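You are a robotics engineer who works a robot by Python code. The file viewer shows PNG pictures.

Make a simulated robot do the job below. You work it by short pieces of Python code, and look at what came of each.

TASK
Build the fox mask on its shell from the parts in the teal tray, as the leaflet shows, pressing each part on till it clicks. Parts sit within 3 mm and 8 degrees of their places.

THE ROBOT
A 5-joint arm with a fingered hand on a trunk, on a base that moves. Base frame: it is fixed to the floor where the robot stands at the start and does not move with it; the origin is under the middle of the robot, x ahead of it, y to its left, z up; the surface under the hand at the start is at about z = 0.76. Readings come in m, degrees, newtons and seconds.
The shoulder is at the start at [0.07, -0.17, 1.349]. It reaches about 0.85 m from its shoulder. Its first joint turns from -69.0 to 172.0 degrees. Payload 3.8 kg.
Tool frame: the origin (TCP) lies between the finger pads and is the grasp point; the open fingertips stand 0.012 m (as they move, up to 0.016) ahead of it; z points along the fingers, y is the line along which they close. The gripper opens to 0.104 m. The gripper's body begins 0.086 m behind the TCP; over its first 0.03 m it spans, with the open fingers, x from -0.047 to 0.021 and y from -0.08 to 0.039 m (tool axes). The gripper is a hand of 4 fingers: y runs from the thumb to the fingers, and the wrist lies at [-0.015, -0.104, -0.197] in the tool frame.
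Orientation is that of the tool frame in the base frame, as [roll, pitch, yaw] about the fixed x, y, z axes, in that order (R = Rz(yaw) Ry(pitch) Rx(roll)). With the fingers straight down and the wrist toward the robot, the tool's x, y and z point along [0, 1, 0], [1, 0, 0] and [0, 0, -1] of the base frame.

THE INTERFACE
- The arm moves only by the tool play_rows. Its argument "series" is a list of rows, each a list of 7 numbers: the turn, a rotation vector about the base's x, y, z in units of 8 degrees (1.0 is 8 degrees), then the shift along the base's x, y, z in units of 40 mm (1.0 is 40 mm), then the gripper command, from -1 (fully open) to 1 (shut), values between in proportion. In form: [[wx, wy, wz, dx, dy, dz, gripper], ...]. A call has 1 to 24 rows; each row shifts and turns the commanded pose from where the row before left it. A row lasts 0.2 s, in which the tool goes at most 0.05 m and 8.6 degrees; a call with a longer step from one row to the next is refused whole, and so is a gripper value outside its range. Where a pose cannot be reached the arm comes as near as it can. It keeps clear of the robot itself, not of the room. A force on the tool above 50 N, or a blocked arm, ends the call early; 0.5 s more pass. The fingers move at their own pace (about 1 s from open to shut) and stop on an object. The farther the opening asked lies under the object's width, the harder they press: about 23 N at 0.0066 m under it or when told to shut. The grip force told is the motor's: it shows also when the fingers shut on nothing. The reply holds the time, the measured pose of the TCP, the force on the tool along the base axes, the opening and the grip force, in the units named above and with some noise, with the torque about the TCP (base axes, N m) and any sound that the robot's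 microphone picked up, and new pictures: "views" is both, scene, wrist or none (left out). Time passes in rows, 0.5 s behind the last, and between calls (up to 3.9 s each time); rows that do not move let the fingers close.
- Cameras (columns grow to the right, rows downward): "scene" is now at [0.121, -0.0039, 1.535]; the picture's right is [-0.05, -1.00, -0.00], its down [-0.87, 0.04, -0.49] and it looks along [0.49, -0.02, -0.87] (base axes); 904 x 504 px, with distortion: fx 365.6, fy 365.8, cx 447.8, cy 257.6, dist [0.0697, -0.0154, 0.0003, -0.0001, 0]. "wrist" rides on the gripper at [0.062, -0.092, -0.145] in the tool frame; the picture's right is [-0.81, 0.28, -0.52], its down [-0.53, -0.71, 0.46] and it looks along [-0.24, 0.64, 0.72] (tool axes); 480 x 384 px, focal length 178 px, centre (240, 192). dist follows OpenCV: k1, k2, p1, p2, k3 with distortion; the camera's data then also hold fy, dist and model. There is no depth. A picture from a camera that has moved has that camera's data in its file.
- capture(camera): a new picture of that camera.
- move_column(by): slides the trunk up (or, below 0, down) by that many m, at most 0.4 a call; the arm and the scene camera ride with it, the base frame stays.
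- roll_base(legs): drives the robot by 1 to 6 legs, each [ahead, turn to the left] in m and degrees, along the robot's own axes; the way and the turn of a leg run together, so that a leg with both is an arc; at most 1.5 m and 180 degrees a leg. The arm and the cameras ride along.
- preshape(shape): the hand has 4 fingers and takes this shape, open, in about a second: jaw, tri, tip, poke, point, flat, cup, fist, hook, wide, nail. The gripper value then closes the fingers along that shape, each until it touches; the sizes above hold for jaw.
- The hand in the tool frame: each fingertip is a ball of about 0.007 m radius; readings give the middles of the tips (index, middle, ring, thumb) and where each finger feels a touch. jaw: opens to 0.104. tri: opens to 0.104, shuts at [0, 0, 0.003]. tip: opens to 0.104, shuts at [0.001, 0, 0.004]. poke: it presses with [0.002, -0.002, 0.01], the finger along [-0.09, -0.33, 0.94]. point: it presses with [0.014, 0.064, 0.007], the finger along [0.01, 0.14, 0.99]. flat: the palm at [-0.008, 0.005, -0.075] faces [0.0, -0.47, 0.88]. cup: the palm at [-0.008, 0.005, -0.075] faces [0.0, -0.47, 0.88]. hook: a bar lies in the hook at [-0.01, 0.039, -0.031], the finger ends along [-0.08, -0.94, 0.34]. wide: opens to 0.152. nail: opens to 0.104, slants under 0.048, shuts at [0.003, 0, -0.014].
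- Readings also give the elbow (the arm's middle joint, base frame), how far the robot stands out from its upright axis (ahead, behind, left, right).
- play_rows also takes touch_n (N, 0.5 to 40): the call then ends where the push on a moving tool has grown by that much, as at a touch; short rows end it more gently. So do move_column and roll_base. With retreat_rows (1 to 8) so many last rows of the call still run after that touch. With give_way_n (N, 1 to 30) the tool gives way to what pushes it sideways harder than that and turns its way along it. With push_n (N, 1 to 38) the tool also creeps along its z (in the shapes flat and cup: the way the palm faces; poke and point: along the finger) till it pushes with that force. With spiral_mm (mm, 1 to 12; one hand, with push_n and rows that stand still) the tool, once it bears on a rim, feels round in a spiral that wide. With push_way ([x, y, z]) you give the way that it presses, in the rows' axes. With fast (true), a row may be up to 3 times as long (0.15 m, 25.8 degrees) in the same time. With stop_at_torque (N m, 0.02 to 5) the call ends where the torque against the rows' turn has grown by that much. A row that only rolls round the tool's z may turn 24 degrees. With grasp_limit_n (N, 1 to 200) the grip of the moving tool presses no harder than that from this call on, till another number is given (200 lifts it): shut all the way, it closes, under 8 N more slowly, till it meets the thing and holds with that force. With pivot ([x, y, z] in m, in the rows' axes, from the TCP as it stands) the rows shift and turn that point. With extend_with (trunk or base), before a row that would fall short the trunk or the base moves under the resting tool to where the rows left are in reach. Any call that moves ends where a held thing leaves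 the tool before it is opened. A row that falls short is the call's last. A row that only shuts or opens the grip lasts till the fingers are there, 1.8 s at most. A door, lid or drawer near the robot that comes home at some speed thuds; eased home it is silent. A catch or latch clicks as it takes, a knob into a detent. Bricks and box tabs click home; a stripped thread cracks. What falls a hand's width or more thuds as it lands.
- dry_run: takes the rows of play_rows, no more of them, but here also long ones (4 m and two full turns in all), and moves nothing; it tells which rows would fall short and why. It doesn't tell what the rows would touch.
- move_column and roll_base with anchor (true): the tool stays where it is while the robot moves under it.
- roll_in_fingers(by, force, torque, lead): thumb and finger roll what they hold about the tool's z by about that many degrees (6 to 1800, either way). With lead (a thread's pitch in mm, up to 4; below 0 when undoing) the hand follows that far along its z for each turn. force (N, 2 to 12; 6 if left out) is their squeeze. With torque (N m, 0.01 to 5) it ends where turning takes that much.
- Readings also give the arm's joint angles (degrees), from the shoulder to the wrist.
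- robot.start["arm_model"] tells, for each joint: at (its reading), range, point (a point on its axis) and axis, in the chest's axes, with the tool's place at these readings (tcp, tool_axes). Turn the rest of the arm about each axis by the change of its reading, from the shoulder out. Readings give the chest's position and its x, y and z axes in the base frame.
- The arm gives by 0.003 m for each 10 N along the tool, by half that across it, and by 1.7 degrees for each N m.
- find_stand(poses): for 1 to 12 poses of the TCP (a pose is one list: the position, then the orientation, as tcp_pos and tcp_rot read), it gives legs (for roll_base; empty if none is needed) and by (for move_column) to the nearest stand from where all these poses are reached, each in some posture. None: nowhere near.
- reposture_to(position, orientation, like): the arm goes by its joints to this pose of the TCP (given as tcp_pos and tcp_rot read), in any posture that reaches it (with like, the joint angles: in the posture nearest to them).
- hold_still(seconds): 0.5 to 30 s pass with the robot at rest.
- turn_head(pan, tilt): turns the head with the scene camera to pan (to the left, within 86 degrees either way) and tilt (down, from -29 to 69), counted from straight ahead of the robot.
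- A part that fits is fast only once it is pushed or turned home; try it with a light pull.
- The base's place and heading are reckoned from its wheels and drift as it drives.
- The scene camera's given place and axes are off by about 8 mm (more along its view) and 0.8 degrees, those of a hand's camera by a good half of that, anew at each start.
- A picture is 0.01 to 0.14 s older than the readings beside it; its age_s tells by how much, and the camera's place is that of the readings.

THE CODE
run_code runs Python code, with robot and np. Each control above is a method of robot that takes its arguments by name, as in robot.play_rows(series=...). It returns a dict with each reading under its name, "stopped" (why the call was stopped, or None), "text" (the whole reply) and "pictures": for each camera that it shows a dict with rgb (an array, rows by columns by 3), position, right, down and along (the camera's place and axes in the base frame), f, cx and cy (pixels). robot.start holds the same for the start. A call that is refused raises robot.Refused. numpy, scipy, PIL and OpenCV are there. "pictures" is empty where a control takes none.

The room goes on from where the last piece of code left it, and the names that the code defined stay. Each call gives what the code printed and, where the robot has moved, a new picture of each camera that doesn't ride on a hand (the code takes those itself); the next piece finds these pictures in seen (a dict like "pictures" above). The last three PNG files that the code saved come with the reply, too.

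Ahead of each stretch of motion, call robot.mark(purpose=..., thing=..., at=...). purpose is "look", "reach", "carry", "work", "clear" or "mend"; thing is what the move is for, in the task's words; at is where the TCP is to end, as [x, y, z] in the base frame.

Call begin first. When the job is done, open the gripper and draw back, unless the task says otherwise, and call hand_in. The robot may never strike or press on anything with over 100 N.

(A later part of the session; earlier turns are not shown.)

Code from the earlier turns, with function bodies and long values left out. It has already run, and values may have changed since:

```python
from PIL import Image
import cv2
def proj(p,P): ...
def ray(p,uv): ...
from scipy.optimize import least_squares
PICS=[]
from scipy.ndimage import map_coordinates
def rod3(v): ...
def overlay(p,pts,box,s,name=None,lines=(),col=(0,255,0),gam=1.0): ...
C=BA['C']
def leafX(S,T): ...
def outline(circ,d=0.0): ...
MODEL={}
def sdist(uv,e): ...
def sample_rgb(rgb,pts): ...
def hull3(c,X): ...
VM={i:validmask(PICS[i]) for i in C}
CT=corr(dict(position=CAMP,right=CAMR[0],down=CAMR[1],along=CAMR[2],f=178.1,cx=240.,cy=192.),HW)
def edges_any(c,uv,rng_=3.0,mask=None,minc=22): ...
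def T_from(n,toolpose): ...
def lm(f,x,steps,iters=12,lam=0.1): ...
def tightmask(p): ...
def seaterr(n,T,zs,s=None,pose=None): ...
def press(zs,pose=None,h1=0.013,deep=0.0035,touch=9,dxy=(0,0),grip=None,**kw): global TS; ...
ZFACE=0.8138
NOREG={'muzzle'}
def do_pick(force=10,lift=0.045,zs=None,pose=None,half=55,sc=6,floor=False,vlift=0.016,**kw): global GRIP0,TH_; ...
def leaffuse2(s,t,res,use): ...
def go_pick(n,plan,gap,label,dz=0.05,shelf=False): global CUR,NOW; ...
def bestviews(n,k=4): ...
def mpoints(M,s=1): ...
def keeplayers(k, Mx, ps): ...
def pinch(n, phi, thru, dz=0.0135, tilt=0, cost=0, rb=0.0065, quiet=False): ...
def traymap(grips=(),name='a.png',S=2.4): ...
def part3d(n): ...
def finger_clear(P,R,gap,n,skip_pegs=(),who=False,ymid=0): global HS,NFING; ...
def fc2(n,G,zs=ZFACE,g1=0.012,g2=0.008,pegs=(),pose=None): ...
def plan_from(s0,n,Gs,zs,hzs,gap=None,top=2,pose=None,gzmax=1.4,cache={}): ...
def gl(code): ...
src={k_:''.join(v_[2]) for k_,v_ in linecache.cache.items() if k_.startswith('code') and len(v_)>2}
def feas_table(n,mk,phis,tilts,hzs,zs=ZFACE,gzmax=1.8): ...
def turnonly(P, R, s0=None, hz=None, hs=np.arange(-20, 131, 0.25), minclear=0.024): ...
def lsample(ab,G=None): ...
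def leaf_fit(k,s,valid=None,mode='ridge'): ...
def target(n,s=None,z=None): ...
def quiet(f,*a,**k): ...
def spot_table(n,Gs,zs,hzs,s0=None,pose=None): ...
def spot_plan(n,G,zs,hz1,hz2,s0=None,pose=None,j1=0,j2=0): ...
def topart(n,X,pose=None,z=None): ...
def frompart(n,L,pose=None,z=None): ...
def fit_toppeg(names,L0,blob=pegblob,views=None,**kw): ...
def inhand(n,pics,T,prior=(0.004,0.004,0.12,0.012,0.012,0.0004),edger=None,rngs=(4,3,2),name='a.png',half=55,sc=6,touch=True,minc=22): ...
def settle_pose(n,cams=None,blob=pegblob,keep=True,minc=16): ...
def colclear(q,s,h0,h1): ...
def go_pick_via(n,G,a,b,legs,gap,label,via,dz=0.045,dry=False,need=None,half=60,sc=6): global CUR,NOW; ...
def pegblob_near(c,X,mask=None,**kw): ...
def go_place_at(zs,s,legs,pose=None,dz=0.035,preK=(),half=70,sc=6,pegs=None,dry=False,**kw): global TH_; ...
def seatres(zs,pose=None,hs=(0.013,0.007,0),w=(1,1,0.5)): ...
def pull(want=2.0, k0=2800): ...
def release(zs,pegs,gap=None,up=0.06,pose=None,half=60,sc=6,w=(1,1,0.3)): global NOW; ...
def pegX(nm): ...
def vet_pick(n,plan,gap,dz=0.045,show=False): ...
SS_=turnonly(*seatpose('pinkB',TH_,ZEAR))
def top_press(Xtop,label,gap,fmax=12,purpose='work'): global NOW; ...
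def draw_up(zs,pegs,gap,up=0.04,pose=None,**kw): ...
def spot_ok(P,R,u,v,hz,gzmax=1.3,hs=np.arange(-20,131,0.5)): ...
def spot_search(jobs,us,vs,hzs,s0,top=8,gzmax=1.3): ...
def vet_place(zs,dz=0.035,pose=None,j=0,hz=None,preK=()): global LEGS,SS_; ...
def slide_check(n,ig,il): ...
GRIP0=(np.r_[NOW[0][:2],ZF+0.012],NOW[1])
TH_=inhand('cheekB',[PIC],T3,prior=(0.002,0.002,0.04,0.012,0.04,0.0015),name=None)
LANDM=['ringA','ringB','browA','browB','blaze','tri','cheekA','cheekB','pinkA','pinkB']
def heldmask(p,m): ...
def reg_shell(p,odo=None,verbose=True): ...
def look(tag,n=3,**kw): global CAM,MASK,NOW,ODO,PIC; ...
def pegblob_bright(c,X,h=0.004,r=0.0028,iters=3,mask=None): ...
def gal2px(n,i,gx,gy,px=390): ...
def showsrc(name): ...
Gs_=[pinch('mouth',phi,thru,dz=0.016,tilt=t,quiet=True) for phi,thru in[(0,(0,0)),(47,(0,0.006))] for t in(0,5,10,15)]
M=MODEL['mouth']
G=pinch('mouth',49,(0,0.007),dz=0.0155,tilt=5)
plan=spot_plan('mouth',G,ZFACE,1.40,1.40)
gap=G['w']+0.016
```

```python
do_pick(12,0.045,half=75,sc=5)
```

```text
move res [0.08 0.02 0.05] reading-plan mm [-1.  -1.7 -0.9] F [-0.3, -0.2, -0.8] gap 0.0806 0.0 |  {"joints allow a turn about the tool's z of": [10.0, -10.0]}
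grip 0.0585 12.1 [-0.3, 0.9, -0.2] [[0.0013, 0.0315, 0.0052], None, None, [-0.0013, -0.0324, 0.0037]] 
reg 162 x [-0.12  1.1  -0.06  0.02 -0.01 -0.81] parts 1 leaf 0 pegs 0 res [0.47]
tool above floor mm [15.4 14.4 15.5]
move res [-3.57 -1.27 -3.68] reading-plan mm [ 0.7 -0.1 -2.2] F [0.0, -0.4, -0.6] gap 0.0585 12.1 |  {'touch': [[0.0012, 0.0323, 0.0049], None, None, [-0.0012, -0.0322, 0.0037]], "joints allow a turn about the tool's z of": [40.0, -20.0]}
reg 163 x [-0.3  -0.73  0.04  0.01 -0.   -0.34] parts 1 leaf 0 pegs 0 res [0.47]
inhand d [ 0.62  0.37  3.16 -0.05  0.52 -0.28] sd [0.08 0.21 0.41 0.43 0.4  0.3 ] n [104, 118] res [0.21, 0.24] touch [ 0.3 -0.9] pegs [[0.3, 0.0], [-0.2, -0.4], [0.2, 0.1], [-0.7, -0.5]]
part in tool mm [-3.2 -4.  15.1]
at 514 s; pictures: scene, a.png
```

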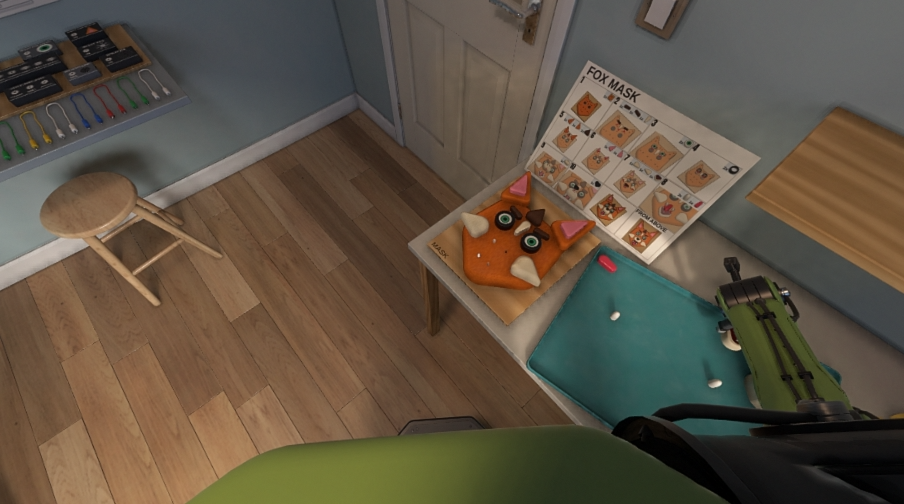

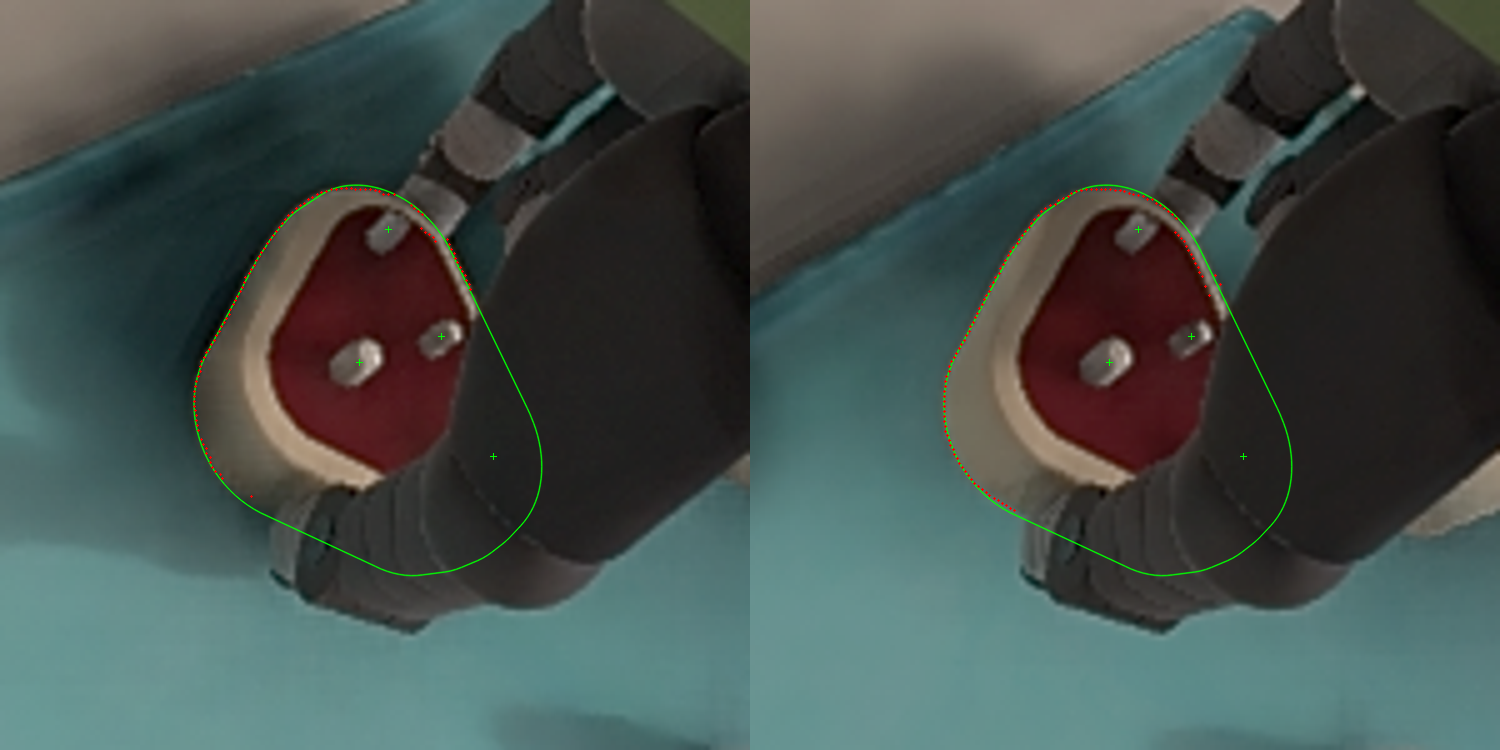

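```python
TR=vet_place(ZFACE,hz=1.40); print(SS_,LEGS)
```

```text
turn only: u -0.009 v 0.238 h 51 hz 1.40 gz 0.28 gxy 0.00 q [ -2.  13.  89. -51.  29.] clear 0.047
turn only: u -0.009 v 0.238 h 76 hz 1.40 gz 0.50 gxy 0.00 q [-28.  40.  96. -46.  75.] clear 0.047
residual seat [0.01 0.01 0.04] hover [-0.07 -0.13 -1.02] [ -3.  14.  96. -58.  31.]
carry q [ -3.  24. 100. -72.  52.] sweep 0.034 knots 1 6 len [53. 22.] legs [[0.0, 16.63]] | u -0.009 v 0.238 h 51 hz 1.40 gz 0.00 gxy 0.00 q [ -2.  13.  89. -51.  29.]
first leg {'table': 0.025, 'shell': 0.074, 'parts': 0.037, 'shelf': 0.062, 'leaf': 0.098, 'wall': 0.222}
sweep 0.034
last leg {'table': 0.069, 'shell': 0.026, 'parts': 0.026, 'shelf': 0.256, 'leaf': 0.239, 'wall': 0.42}
{'u': np.float64(-0.008929286271790583), 'v': np.float64(0.2383928886413744), 'h': np.float64(51.0), 'hz': 1.4, 'q': array([-0.0366,  0.2271,  1.5513, -0.8923,  0.5093]), 'gz': 0, 'gxy': 0, 'cl': np.float64(0.04653629184240726)} [[0, np.float64(16.631401396406922)]]
at 514 s; pictures: none, as the robot has not moved
```

```python
go_place_at(ZFACE,SS_,LEGS,dz=0.035,half=90,sc=5); seatres(ZFACE)
```

```text
residual seat [0.01 0.01 0.04] hover [-0.07 -0.13 -1.02] [ -3.  14.  96. -58.  31.]
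carry q [ -3.  24. 100. -72.  52.] sweep 0.034 knots 1 6 len [53. 22.] legs [[0.0, 16.63]] | u -0.009 v 0.238 h 51 hz 1.40 gz 0.00 gxy 0.00 q [ -2.  13.  89. -51.  29.]
first leg {'table': 0.025, 'shell': 0.074, 'parts': 0.037, 'shelf': 0.062, 'leaf': 0.098, 'wall': 0.222}
err mm [-0.3  0.8  0.4] deg [0.06 0.17 0.08] dq [ 0.1 -0.1  0.1 -0.2 -0.2] rows 11 
scene reg n 126 e 0.05 shift mm -1.6 1.7 deg -0.31 | stand u -0.010 v 0.240 h 50.8
residual at the target [-0.02 -0.03 -0.09]
err mm [-0.5  0.6 -1.5] deg [-0.07 -0.08  0.27] dq [-0.1 -0.1 -0.   0.1 -0.3] rows 5 
reg 165 x [-0.12 -0.38 -0.02 -0.01  0.01 -0.03] parts 0 leaf 16 pegs 0 res [0.03]
shell reg 165 x [-0.61 -0.55  0.09 -0.01  0.   -0.04] ['cheekA', 'cheekB'] leaf 16 pegs 0 res [0.16, 0.03]
inhand d [-0.04 -0.01 -3.67 -0.78 -1.51 -0.77] sd [0.11 0.2  0.51 0.46 0.48 0.29] n [115] res [0.38] touch [-0.6 -1.2] pegs [[0.2, -0.2], [0.3, 0.3]]
seat error mm (up,left,z) [-1.66 -0.73 33.06] deg (about up,left,z) [-1.8 -0.7 -4.7]
h 0.013 residual (up,left,z) [-0.2 -1.3 -3.6] [ -3.  14.  92. -52.  30.]
h 0.007 residual (up,left,z) [-0.2 -1.3 -3.4] [ -3.  14.  91. -50.  30.]
h 0 residual (up,left,z) [-0.2 -1.2 -3.3] [ -3.  13.  89. -49.  29.]
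at 520 s; pictures: scene, a.png, b.png
```

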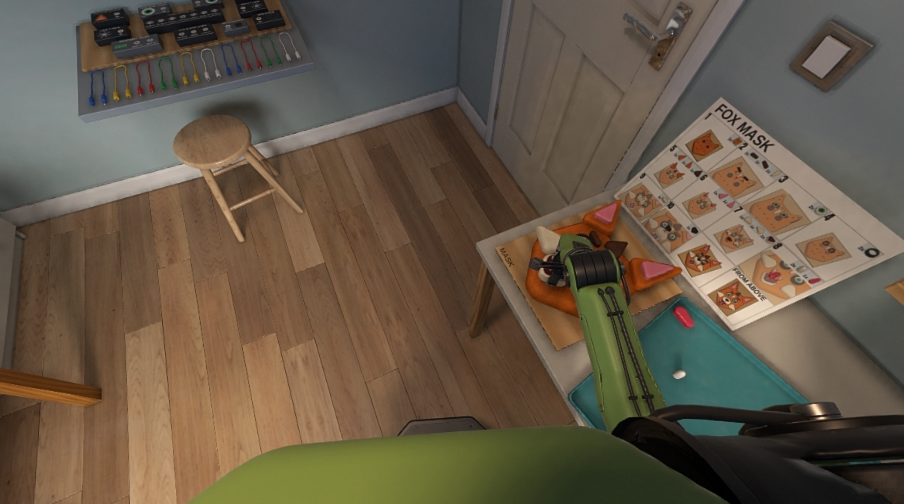

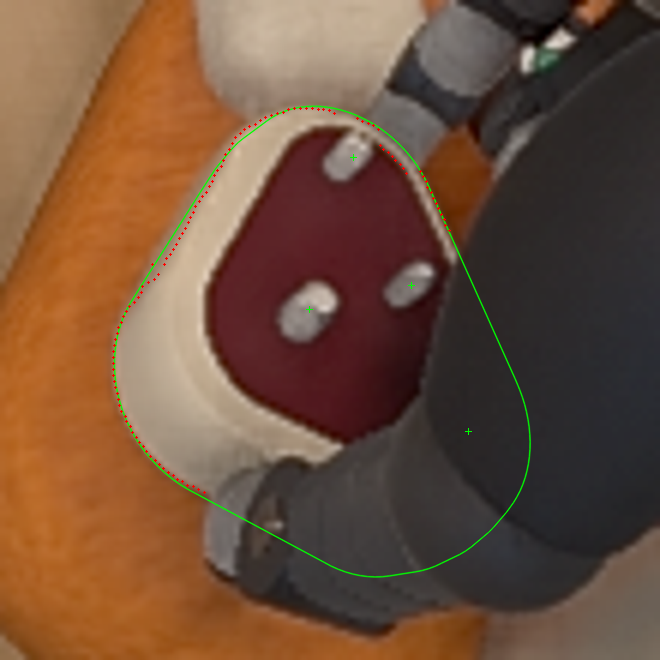

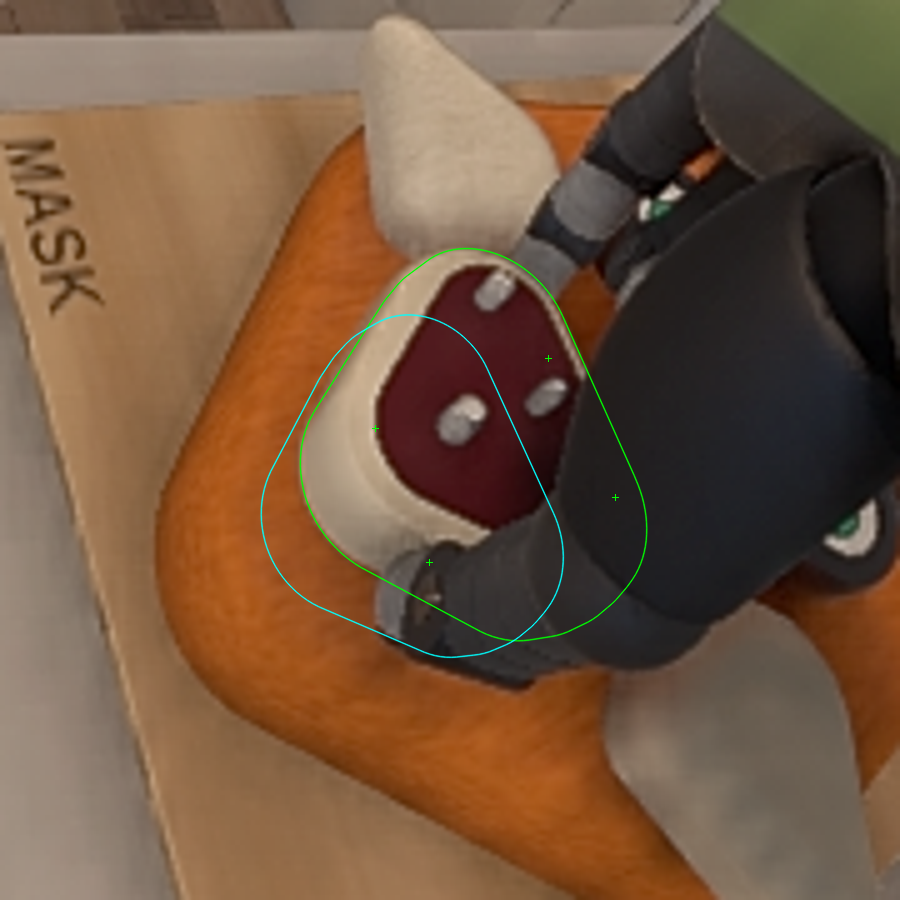

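```python
ids=[162,163,165]; box=(150,130,300,280)
print([ (i,PICS[i].get('tag'),PICS[i]['state']['touch']) for i in ids])
u=proj(CT,mpoints(MODEL['mouth'])@TH_[0].T+TH_[1]).mean(0).astype(int); box=(u[0]-55,u[1]-60,u[0]+35,u[1]+50)
def crop_(i,sc=6): 
    im=PICS[i]['rgb'][box[1]:box[3],box[0]:box[2]]; return cv2.resize(im,None,fx=sc,fy=sc,interpolation=cv2.INTER_CUBIC)
def redmask(im):
    f=im.astype(np.float32)+8; return f[...,0]/(f[...,1])
a,b=crop_(163),crop_(165); ga=cv2.cvtColor(a,cv2.COLOR_RGB2GRAY).astype(float); gb=cv2.cvtColor(b,cv2.COLOR_RGB2GRAY).astype(float)
ga=np.clip(ga/np.percentile(ga,97)*230,0,255); gb=np.clip(gb/np.percentile(gb,97)*230,0,255)
Image.fromarray(np.hstack([a,b,np.dstack([ga,gb,gb]).astype(np.uint8)])).save('a.png')
showsrc('edges_any')
```

```text
[(162, 'mouth_grip', [[0.0013, 0.0315, 0.0052], None, None, [-0.0013, -0.0324, 0.0037]]), (163, 'mouth_lift', [[0.0012, 0.0323, 0.0049], None, None, [-0.0012, -0.0322, 0.0037]]), (165, 'mouth_over', [[0.0015, 0.0316, 0.0055], None, None, [0.0002, -0.0321, 0.003]])]
(n, pics, T, prior=(0.004, 0.004, 0.12, 0.012, 0.012, 0.0004), edger=None, rngs=(4, 3, 2), name='a.png', half=55, sc=6, touch=True, minc=22)
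at 520 s; pictures: a.png
```

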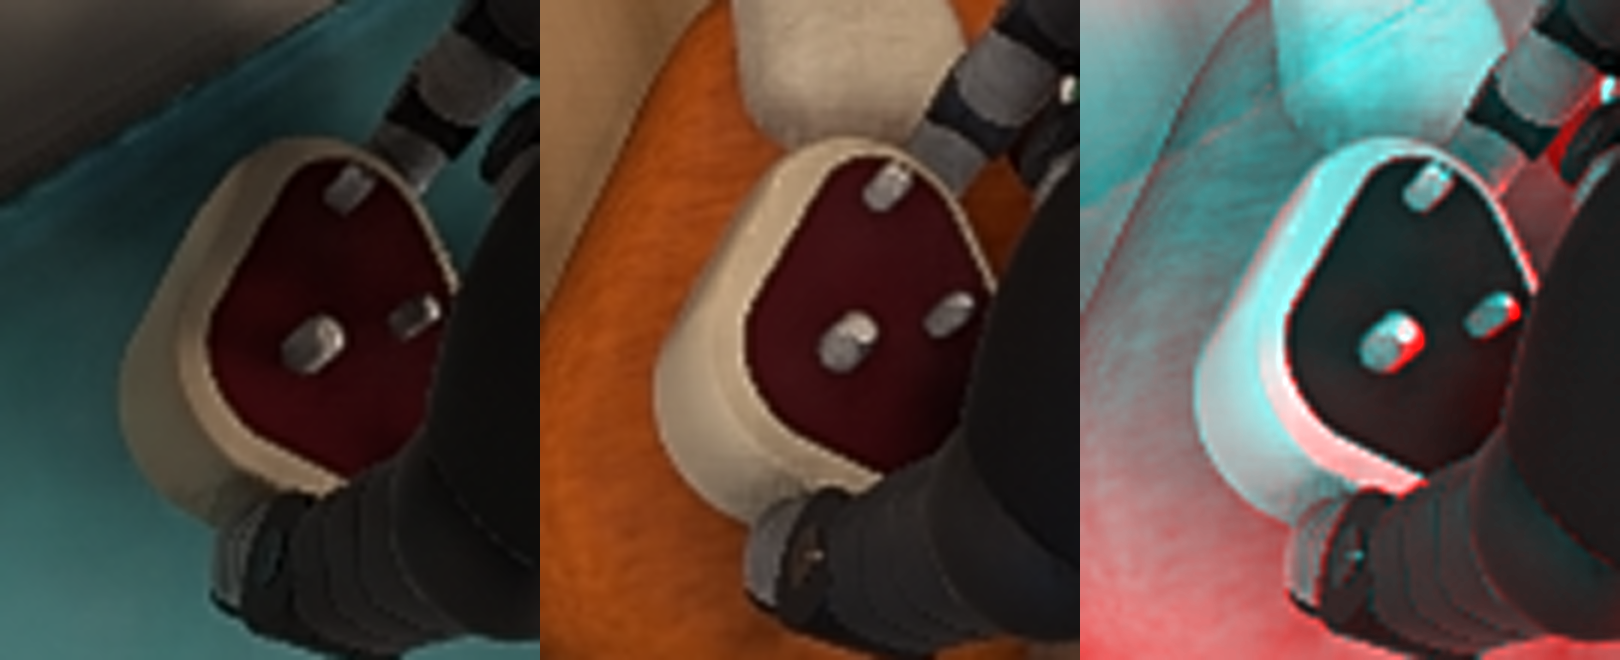

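```python
TL_=inhand('mouth',[PICS[162],PICS[163]],T_from('mouth',GRIP0),name=None)
def chroma_img(rgb,kind_='b'):
    f=rgb.astype(np.float32)+3; s=f.sum(2,keepdims=True); return (f/s*500).astype(np.float32)
def inlay_edges(rgb,mask,u0,rmax=45):
    f=rgb.astype(np.float32); out=[]
    for a in np.radians(np.arange(0,360,2.)):
        t=np.arange(4,rmax,0.2); p=u0+t[:,None]*[np.cos(a),np.sin(a)]; col=sample_rgb(rgb,p[None])[0]; ok=map_coordinates(mask.astype(np.float32),[p[:,1],p[:,0]],order=0)>0
        red=(col[:,0]+4)/(col[:,1]+4)>2.0; 
        cream=(col[:,0]/(col[:,2]+1)>1.25)&((col[:,0]+4)/(col[:,1]+4)<1.4)&(col[:,1]>45)
        for j in np.nonzero(red[:-1]&~red[1:])[0]:
            if j>12 and j+12<len(t) and red[j-10:j].all() and cream[j+5:j+9].all() and ok[j-10:j+10].all():
                g=col[j-8:j+10,1]; lo,hi=g[:3].mean(),g[10:].max(); k=np.nonzero(g>(lo+hi)/2)[0][0]; out.append(u0+(t[j-8+k-1]+0.2*((lo+hi)/2-g[k-1])/(g[k]-g[k-1]))*np.array([np.cos(a),np.sin(a)])); break
    return np.array(out)
u0=proj(CT,TL_[0]@[0.002,0.008,0.0215]+TL_[1])
EI={i:inlay_edges(PICS[i]['rgb'],tightmask(PICS[i]),u0) for i in(162,163,165)}; print({i:len(e) for i,e in EI.items()})
def topplane(T,uv,z):
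    o=(CT['position']-T[1])@T[0]; v=ray(CT,uv)@T[0]; t=(z-o[2])/v[:,2]; return o+v*t[:,None]
IN_=topplane(TL_,np.vstack([EI[162],EI[163]]),0.0215)[:,:2]
s_=least_squares(lambda x:sdist(outline(np.array([[x[0],x[1],x[2]],[x[0],-x[1],x[2]],[x[3],0,x[4]]])*1e-3)*1e3,IN_*1e3),[5,18,14,-12,15],loss='soft_l1',f_scale=0.3); print(s_.x.round(2),np.std(s_.fun))
x=s_.x; OIN=outline(np.array([[x[0],x[1],x[2]],[x[0],-x[1],x[2]],[x[3],0,x[4]]])*1e-3); OIN=np.c_[OIN,np.full(len(OIN),0.0215)]
pts=mpoints(MODEL['mouth'])
def fit_mouth(i,T,prior=(0.002,0.002,0.04,0.012,0.03,0.0004)):
    R0,t0=T; up=R0[:,2]; ex=np.cross(np.array([0,1.,0]),up); ex/=np.linalg.norm(ex); ey=np.cross(up,ex); piv=np.array([0,0,0.004])
    def Tx(x): dR=rod3(x[2]*up+x[3]*ex+x[4]*ey); return dR@R0,dR@(t0-piv)+piv+x[0]*ex+x[1]*ey+x[5]*up
    Ei=inlay_edges(PICS[i]['rgb'],tightmask(PICS[i]),u0); x=np.zeros(6)
    for rg in(2.5,2):
        R,t=Tx(x); Eo=edges_any(dict(CT,rgb=chroma_img(PICS[i]['rgb'])),proj(CT,pts@R.T+t),rg,tightmask(PICS[i]),30)
        def f(x):
            R,t=Tx(x); r=np.r_[sdist(proj(CT,OIN@R.T+t),Ei)/0.25,sdist(proj(CT,pts@R.T+t),Eo)/0.5]; return np.r_[np.sign(r)*np.sqrt(np.log1p(r*r))*0.7,x/prior]
        x,r,sd=lm(f,x,[1e-4,1e-4,.003,.003,.003,1e-4])
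    k=[1e3,1e3,57.3,57.3,57.3,1e3]; R,t=Tx(x); print(i,(x*k).round(2),'sd',(sd*k).round(2),len(Ei),len(Eo),np.median(np.abs(sdist(proj(CT,OIN@R.T+t),Ei))).round(2),np.median(np.abs(sdist(proj(CT,pts@R.T+t),Eo))).round(2))
    im=overlay(dict(CT,rgb=PICS[i]['rgb']),[],box,6,lines=[hull3(CT,pts@R.T+t),hull3(CT,OIN@R.T+t)],gam=0.7)
    for a in np.vstack([Ei,Eo]): cv2.circle(im,tuple(np.round((a-box[:2]+.5)*6-.5).astype(int).tolist()),1,(255,0,0),-1)
    return Tx(x),im
res_=[fit_mouth(i,TL_) for i in(162,163,165)]; Image.fromarray(np.hstack([r[1] for r in res_])).save('a.png')
for r in res_: seaterr('mouth',r[0],ZFACE)
```

```text
inhand d [ 0.62  0.37  3.16 -0.05  0.52 -0.28] sd [0.08 0.21 0.41 0.43 0.4  0.3 ] n [104, 118] res [0.21, 0.24] touch [ 0.3 -0.9] pegs [[0.3, 0.0], [-0.2, -0.4], [0.2, 0.1], [-0.7, -0.5]]
{162: 107, 163: 70, 165: 127}
[  6.35  16.72  13.51 -12.01  14.46] 2.784751603775905
162 [-0.48  0.27 -0.35  0.6   1.88 -0.08] sd [0.09 0.21 0.34 0.28 0.32 0.28] 107 117 0.09 0.23
163 [-0.35  0.27  0.48  0.05  0.78 -0.26] sd [0.09 0.23 0.45 0.29 0.37 0.31] 70 116 0.08 0.26
165 [-0.81  0.02 -1.   -0.44  0.73 -0.11] sd [0.08 0.22 0.29 0.27 0.3  0.28] 127 97 0.09 0.19
seat error mm (up,left,z) [-1.78  0.38 33.51] deg (about up,left,z) [ 1.5  0.8 -1.3]
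seat error mm (up,left,z) [-1.56  0.04 33.41] deg (about up,left,z) [ 0.4  0.4 -0.5]
seat error mm (up,left,z) [-2.23  0.14 33.59] deg (about up,left,z) [-0.   0.7 -2. ]
at 520 s; pictures: a.png
```

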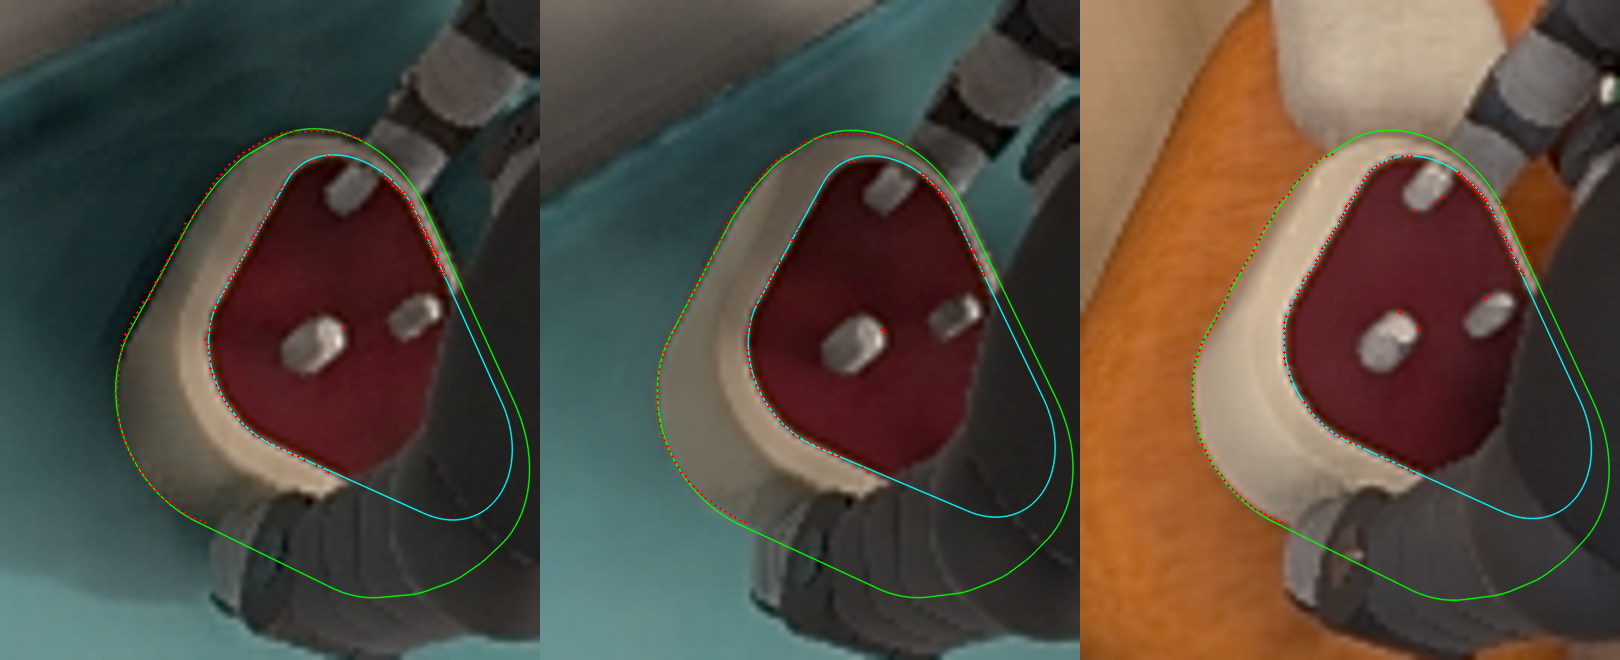

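```python
TH_=res_[2][0]; seatres(ZFACE)
snapped=press(ZFACE,h1=0.013,deep=0.0035,touch=9,name='b.png',half=75,sc=5); print('snapped',snapped)
```

```text
h 0.013 residual (up,left,z) [-0.  -0.1 -0.3] [ -3.  14.  92. -53.  28.]
h 0.007 residual (up,left,z) [-0.  -0.1 -0.1] [ -3.  13.  91. -52.  28.]
h 0 residual (up,left,z) [0. 0. 0.] [ -2.  13.  89. -51.  28.]
move res [0.02 0.03 0.09] reading-plan mm [-0.8  0.5  0.7] F [-0.6, 1.8, 2.7] gap 0.0573 11.8 |  {'touch': [[0.0022, 0.0317, 0.005], None, None, [0.0003, -0.0325, 0.0028]], "joints allow a turn about the tool's z of": [0.0, 0.0], 'heard': 'snap'}
reg 166 x [ 0.15  0.6   0.12 -0.   -0.01  0.07] parts 0 leaf 13 pegs 0 res [0.03]
shell reg 166 x [-0.02  0.54 -0.05 -0.02  0.    0.22] ['cheekA', 'cheekB'] leaf 13 pegs 0 res [0.18, 0.06]
inhand d [ 0.76  0.3  -1.12 -0.65 -2.94 -0.47] sd [0.11 0.23 0.49 0.55 0.59 0.34] n [120] res [0.28] touch [-0.8 -0.4] pegs [[-0.2, -0.2], [0.3, -0.2]]
seat error mm (up,left,z) [ 1.15 -0.92 -1.29] deg (about up,left,z) [-2.3 -1.6 -1.3]
snapped True
at 523 s; pictures: scene, b.png
```

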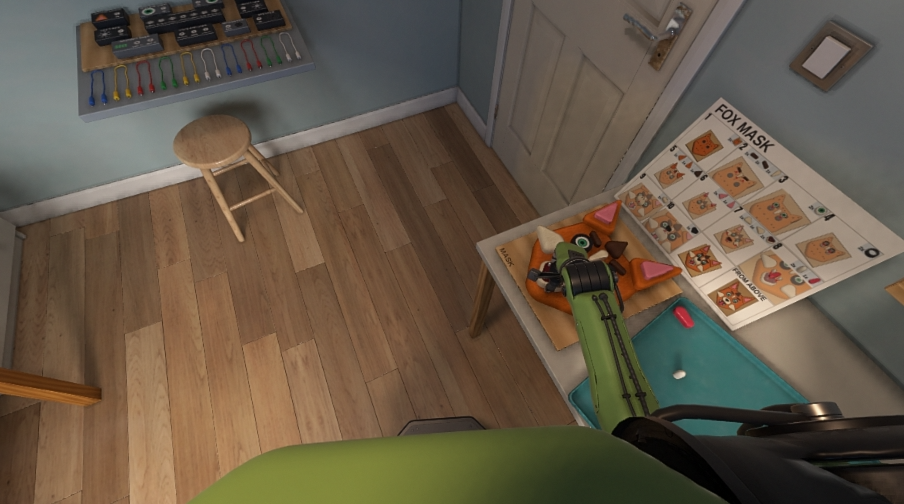

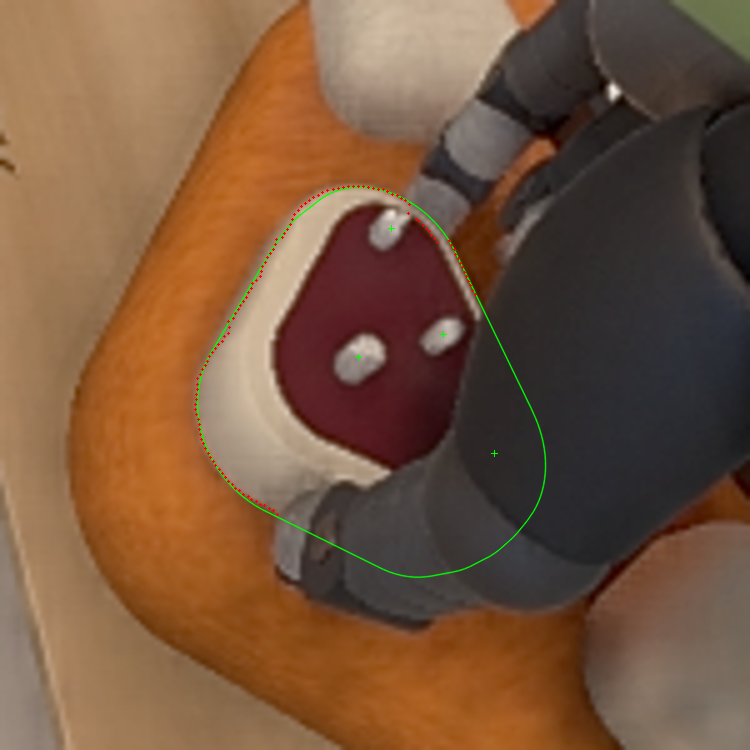

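```python
ok=pull(1.8); print('holds',ok)
if ok: release(ZFACE,{'mouthL','mouthR'},gap=0.074,up=0.045,half=75,sc=5)
```

```text
pull 1.9 mm F [-0.44, 2.39, 0.96] k 1200 
pull 2.5 mm F [-0.24, 1.57, -2.99] 
holds True
open 0.0741 [-0.1, 0.3, 0.7] None 
move res [-0.1  -0.18 -1.42] reading-plan mm [-0.8 -0.1 -0.6] F [-0.2, 0.5, -0.1] gap 0.0741 0.1 |  {"joints allow a turn about the tool's z of": [0.0, 0.0]}
heard: 
reg 167 x [-0.72 -0.88  0.01  0.    0.03 -0.23] parts 0 leaf 11 pegs 1 res [0.05, 0.01]
shell reg 167 x [ 1.62  0.45 -0.07  0.01 -0.   -0.66] ['cheekA', 'cheekB'] leaf 11 pegs 1 res [0.24, 0.04, 0.59]
mouth seated off by (up,left) mm [-0.15 -0.96] deg -0.3 edges 138
at 528 s; pictures: scene, a.png
```

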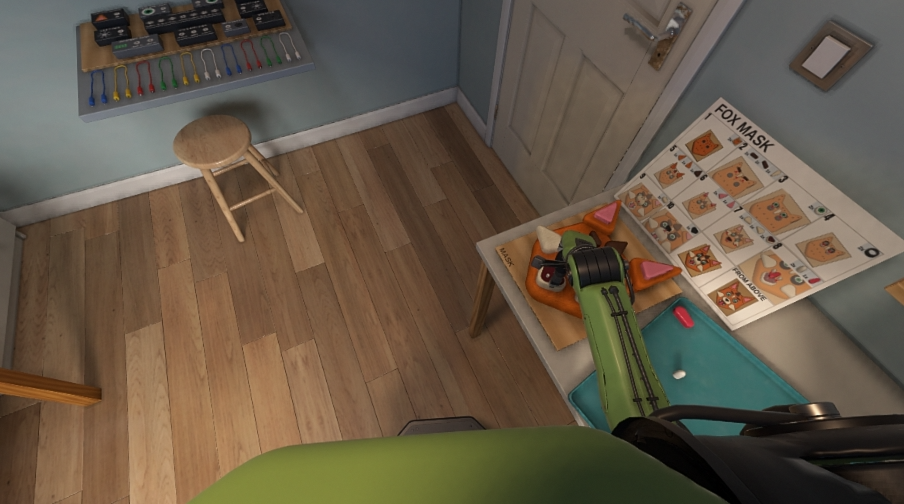

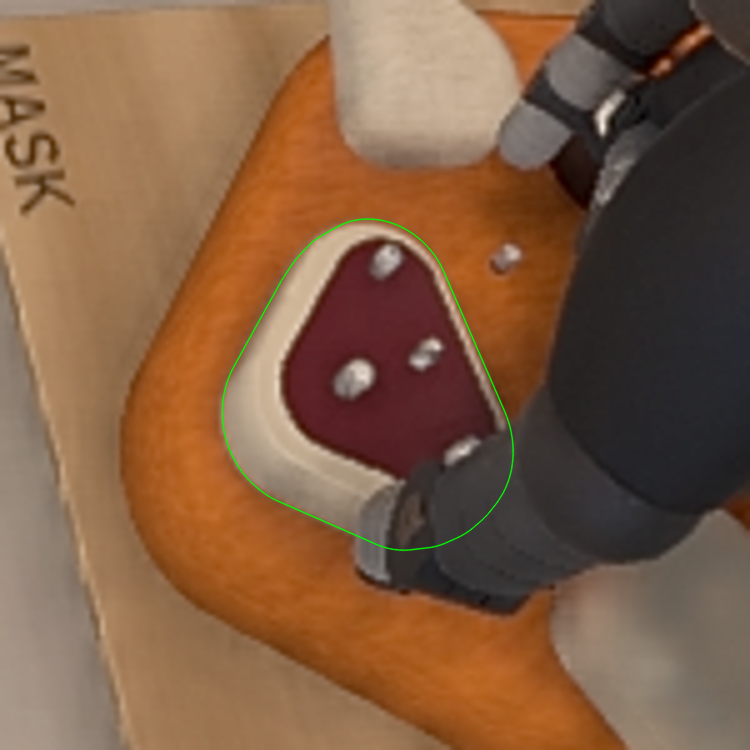

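```python
import os
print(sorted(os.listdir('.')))
for f in ['leaffuse2','reg_shell','reg_wrist']: showsrc(f)
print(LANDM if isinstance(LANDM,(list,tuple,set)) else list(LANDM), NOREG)
```

```text
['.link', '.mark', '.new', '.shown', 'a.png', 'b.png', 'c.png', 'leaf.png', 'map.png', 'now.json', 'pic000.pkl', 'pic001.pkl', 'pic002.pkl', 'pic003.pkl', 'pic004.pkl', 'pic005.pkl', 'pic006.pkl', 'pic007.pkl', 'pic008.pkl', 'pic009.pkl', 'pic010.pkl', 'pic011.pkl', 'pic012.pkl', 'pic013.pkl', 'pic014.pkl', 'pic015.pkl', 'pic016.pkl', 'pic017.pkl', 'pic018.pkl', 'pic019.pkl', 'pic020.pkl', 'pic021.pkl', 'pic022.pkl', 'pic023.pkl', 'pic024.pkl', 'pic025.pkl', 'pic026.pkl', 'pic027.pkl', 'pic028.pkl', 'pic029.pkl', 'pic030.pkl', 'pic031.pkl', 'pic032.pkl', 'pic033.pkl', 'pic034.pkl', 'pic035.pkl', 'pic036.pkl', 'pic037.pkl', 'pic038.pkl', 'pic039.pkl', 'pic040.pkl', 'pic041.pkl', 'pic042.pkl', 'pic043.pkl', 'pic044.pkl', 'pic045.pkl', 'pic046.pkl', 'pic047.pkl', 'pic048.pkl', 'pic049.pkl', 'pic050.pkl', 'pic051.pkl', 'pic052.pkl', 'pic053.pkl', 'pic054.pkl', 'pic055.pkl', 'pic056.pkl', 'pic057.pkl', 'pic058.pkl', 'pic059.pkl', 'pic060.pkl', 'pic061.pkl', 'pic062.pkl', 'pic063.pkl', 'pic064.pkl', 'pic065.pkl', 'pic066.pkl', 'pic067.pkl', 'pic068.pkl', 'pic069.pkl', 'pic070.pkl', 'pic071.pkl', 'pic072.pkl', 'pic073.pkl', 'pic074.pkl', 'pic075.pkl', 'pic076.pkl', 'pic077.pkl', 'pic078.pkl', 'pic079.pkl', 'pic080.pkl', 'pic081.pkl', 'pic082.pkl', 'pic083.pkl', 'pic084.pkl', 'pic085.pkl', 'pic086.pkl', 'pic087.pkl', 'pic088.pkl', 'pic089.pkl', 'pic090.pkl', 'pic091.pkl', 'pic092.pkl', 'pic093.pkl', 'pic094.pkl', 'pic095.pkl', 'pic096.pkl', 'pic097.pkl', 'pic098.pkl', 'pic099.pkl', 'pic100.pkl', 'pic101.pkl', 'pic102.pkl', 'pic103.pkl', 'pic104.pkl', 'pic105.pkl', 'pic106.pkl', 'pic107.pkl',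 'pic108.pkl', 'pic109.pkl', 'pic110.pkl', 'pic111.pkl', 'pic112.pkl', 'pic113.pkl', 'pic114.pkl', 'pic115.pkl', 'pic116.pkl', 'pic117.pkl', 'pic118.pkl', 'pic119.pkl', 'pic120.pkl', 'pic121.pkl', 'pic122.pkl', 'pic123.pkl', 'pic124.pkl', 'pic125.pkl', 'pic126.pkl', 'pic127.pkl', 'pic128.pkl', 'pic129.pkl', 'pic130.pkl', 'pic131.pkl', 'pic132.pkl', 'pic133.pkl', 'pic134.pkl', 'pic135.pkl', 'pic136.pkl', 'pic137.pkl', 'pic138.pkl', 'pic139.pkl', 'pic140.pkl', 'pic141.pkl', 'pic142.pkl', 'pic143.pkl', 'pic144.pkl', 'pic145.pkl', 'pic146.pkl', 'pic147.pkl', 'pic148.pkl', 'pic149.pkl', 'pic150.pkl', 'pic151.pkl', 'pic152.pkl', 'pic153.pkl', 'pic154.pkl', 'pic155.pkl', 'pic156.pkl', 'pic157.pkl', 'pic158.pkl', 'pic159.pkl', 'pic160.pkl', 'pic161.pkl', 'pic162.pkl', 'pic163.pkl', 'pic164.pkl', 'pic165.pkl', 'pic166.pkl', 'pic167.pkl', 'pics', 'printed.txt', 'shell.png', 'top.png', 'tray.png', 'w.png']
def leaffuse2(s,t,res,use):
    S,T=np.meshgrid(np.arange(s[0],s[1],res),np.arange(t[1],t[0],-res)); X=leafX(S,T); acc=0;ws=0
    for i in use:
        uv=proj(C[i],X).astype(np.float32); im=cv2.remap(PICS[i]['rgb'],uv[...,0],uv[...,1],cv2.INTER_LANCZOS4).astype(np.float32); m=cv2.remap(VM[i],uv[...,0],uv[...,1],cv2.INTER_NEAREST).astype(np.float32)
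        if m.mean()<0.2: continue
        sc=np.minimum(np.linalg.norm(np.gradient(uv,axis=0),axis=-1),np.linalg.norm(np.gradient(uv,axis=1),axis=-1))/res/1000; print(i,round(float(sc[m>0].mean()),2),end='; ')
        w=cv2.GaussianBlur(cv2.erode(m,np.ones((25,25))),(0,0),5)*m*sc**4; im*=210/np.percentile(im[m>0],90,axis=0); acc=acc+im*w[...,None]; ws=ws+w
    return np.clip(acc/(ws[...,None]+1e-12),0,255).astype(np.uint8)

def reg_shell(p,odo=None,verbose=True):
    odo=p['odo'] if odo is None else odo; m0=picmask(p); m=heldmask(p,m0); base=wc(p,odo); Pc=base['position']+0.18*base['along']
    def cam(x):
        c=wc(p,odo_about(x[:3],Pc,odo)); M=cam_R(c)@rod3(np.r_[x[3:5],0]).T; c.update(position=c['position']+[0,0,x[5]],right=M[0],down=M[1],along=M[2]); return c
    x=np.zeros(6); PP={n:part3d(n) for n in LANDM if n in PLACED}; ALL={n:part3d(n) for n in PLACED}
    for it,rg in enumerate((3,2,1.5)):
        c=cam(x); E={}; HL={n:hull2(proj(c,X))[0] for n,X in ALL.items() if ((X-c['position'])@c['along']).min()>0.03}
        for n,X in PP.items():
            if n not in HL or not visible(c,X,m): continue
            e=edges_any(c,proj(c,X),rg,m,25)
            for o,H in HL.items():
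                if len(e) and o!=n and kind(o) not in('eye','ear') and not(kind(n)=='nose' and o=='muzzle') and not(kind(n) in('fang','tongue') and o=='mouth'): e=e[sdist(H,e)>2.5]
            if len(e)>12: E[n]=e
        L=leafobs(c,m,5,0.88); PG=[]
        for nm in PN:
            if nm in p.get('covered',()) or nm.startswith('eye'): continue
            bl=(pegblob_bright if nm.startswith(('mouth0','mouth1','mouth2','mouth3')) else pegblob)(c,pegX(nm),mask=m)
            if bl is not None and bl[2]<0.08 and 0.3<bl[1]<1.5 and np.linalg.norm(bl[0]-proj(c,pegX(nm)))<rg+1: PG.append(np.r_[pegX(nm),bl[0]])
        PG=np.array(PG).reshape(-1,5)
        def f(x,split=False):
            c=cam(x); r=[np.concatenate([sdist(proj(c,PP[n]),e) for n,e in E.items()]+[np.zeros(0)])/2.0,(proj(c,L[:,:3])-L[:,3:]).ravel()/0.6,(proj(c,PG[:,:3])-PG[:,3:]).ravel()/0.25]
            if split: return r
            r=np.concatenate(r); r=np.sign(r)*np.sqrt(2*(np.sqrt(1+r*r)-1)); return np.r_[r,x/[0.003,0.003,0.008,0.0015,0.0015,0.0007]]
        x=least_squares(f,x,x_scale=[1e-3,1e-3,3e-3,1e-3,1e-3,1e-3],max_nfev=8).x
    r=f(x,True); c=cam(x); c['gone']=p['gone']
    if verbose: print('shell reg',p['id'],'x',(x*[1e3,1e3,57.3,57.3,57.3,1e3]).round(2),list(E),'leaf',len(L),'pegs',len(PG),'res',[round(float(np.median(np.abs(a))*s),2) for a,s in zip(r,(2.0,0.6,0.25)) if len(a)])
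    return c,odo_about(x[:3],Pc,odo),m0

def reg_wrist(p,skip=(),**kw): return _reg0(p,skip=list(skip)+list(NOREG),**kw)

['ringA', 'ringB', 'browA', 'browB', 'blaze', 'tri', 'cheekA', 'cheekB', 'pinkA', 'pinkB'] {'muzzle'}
at 528 s; pictures: none, as the robot has not moved
```

```python
showsrc('leafX')
hit=[k for k,v in src.items() if isinstance(v,str) and 'leaffuse2(' in v]; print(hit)
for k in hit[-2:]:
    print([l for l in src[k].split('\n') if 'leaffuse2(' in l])
Image.open('leaf.png').save('a.png')
```

```text
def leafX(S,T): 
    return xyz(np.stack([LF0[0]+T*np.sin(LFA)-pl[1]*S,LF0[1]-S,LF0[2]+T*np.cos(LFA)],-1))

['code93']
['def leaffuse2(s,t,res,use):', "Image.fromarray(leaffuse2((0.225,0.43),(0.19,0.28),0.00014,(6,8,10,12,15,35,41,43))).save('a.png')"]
at 528 s; pictures: a.png
```

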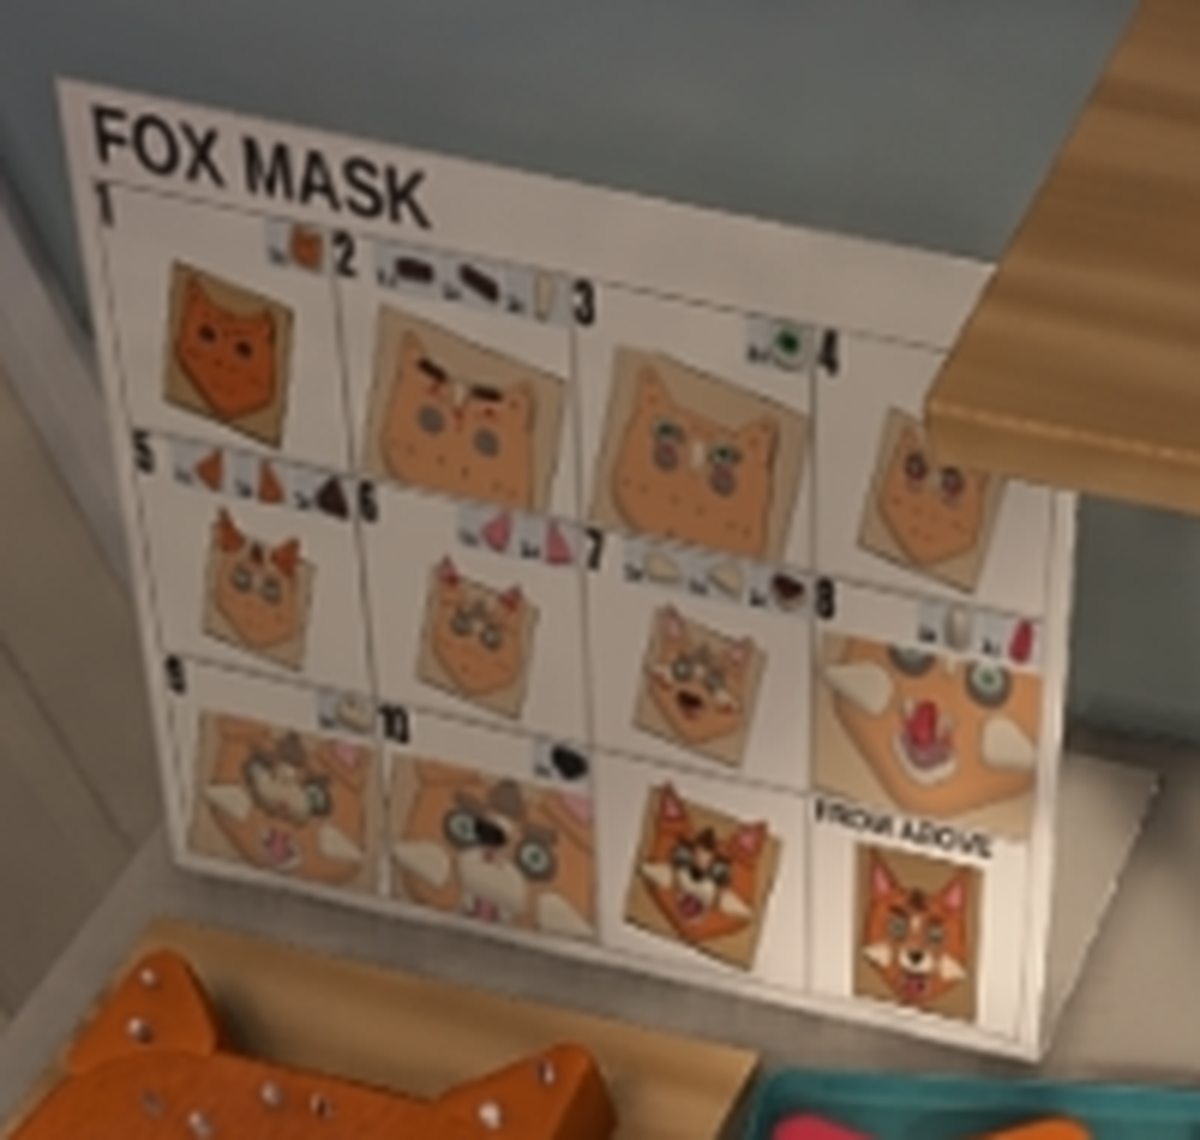

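```python
cand=[i for i in C if i in VM and PICS[i].get('cam',PICS[i].get('camera','')) in('wrist','')]
def leafbest(s,t,k=6):
    S,T=np.meshgrid(np.linspace(*s,12),np.linspace(*t,12)); X=leafX(S,T); L=[]
    for i in cand:
        if ((X-C[i]['position'])@C[i]['along']).min()<0.03: continue
        uv=proj(C[i],X); H,W=VM[i].shape
        if uv.min()<0 or uv[...,0].max()>W-1 or uv[...,1].max()>H-1: continue
        vis=(VM[i][uv[...,1].astype(int),uv[...,0].astype(int)]>0).mean()
        if vis>0.9: L.append((min(np.linalg.norm(uv[-1,6]-uv[0,6])/(t[1]-t[0]),np.linalg.norm(uv[6,-1]-uv[6,0])/(s[1]-s[0])),i))
    L.sort(reverse=True); return [i for _,i in L[:k]]
ims=[]
for s,t in[((0.32,0.435),(0.095,0.20)),((0.32,0.435),(0.0,0.105))]:
    use=leafbest(s,t,4); ims.append(leaffuse2(s,t,0.00015,use)); print()
Image.fromarray(np.hstack([i[:700] for i in ims])).save('a.png')
ims=[]
for s,t in[((0.0,0.115),(0.0,0.105)),((0.105,0.22),(0.0,0.105))]:
    use=leafbest(s,t,4); ims.append(leaffuse2(s,t,0.00015,use)); print()
Image.fromarray(np.hstack([i[:700] for i in ims])).save('b.png')
```

```text
12 0.7; 99 0.54; 69 0.5; 141 0.47; 
12 0.57; 99 0.51; 141 0.44; 23 0.41; 
41 0.59; 35 0.59; 9 0.57; 8 0.57; 
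9 0.6; 35 0.53; 41 0.53; 43 0.5;
at 528 s; pictures: a.png, b.png
```

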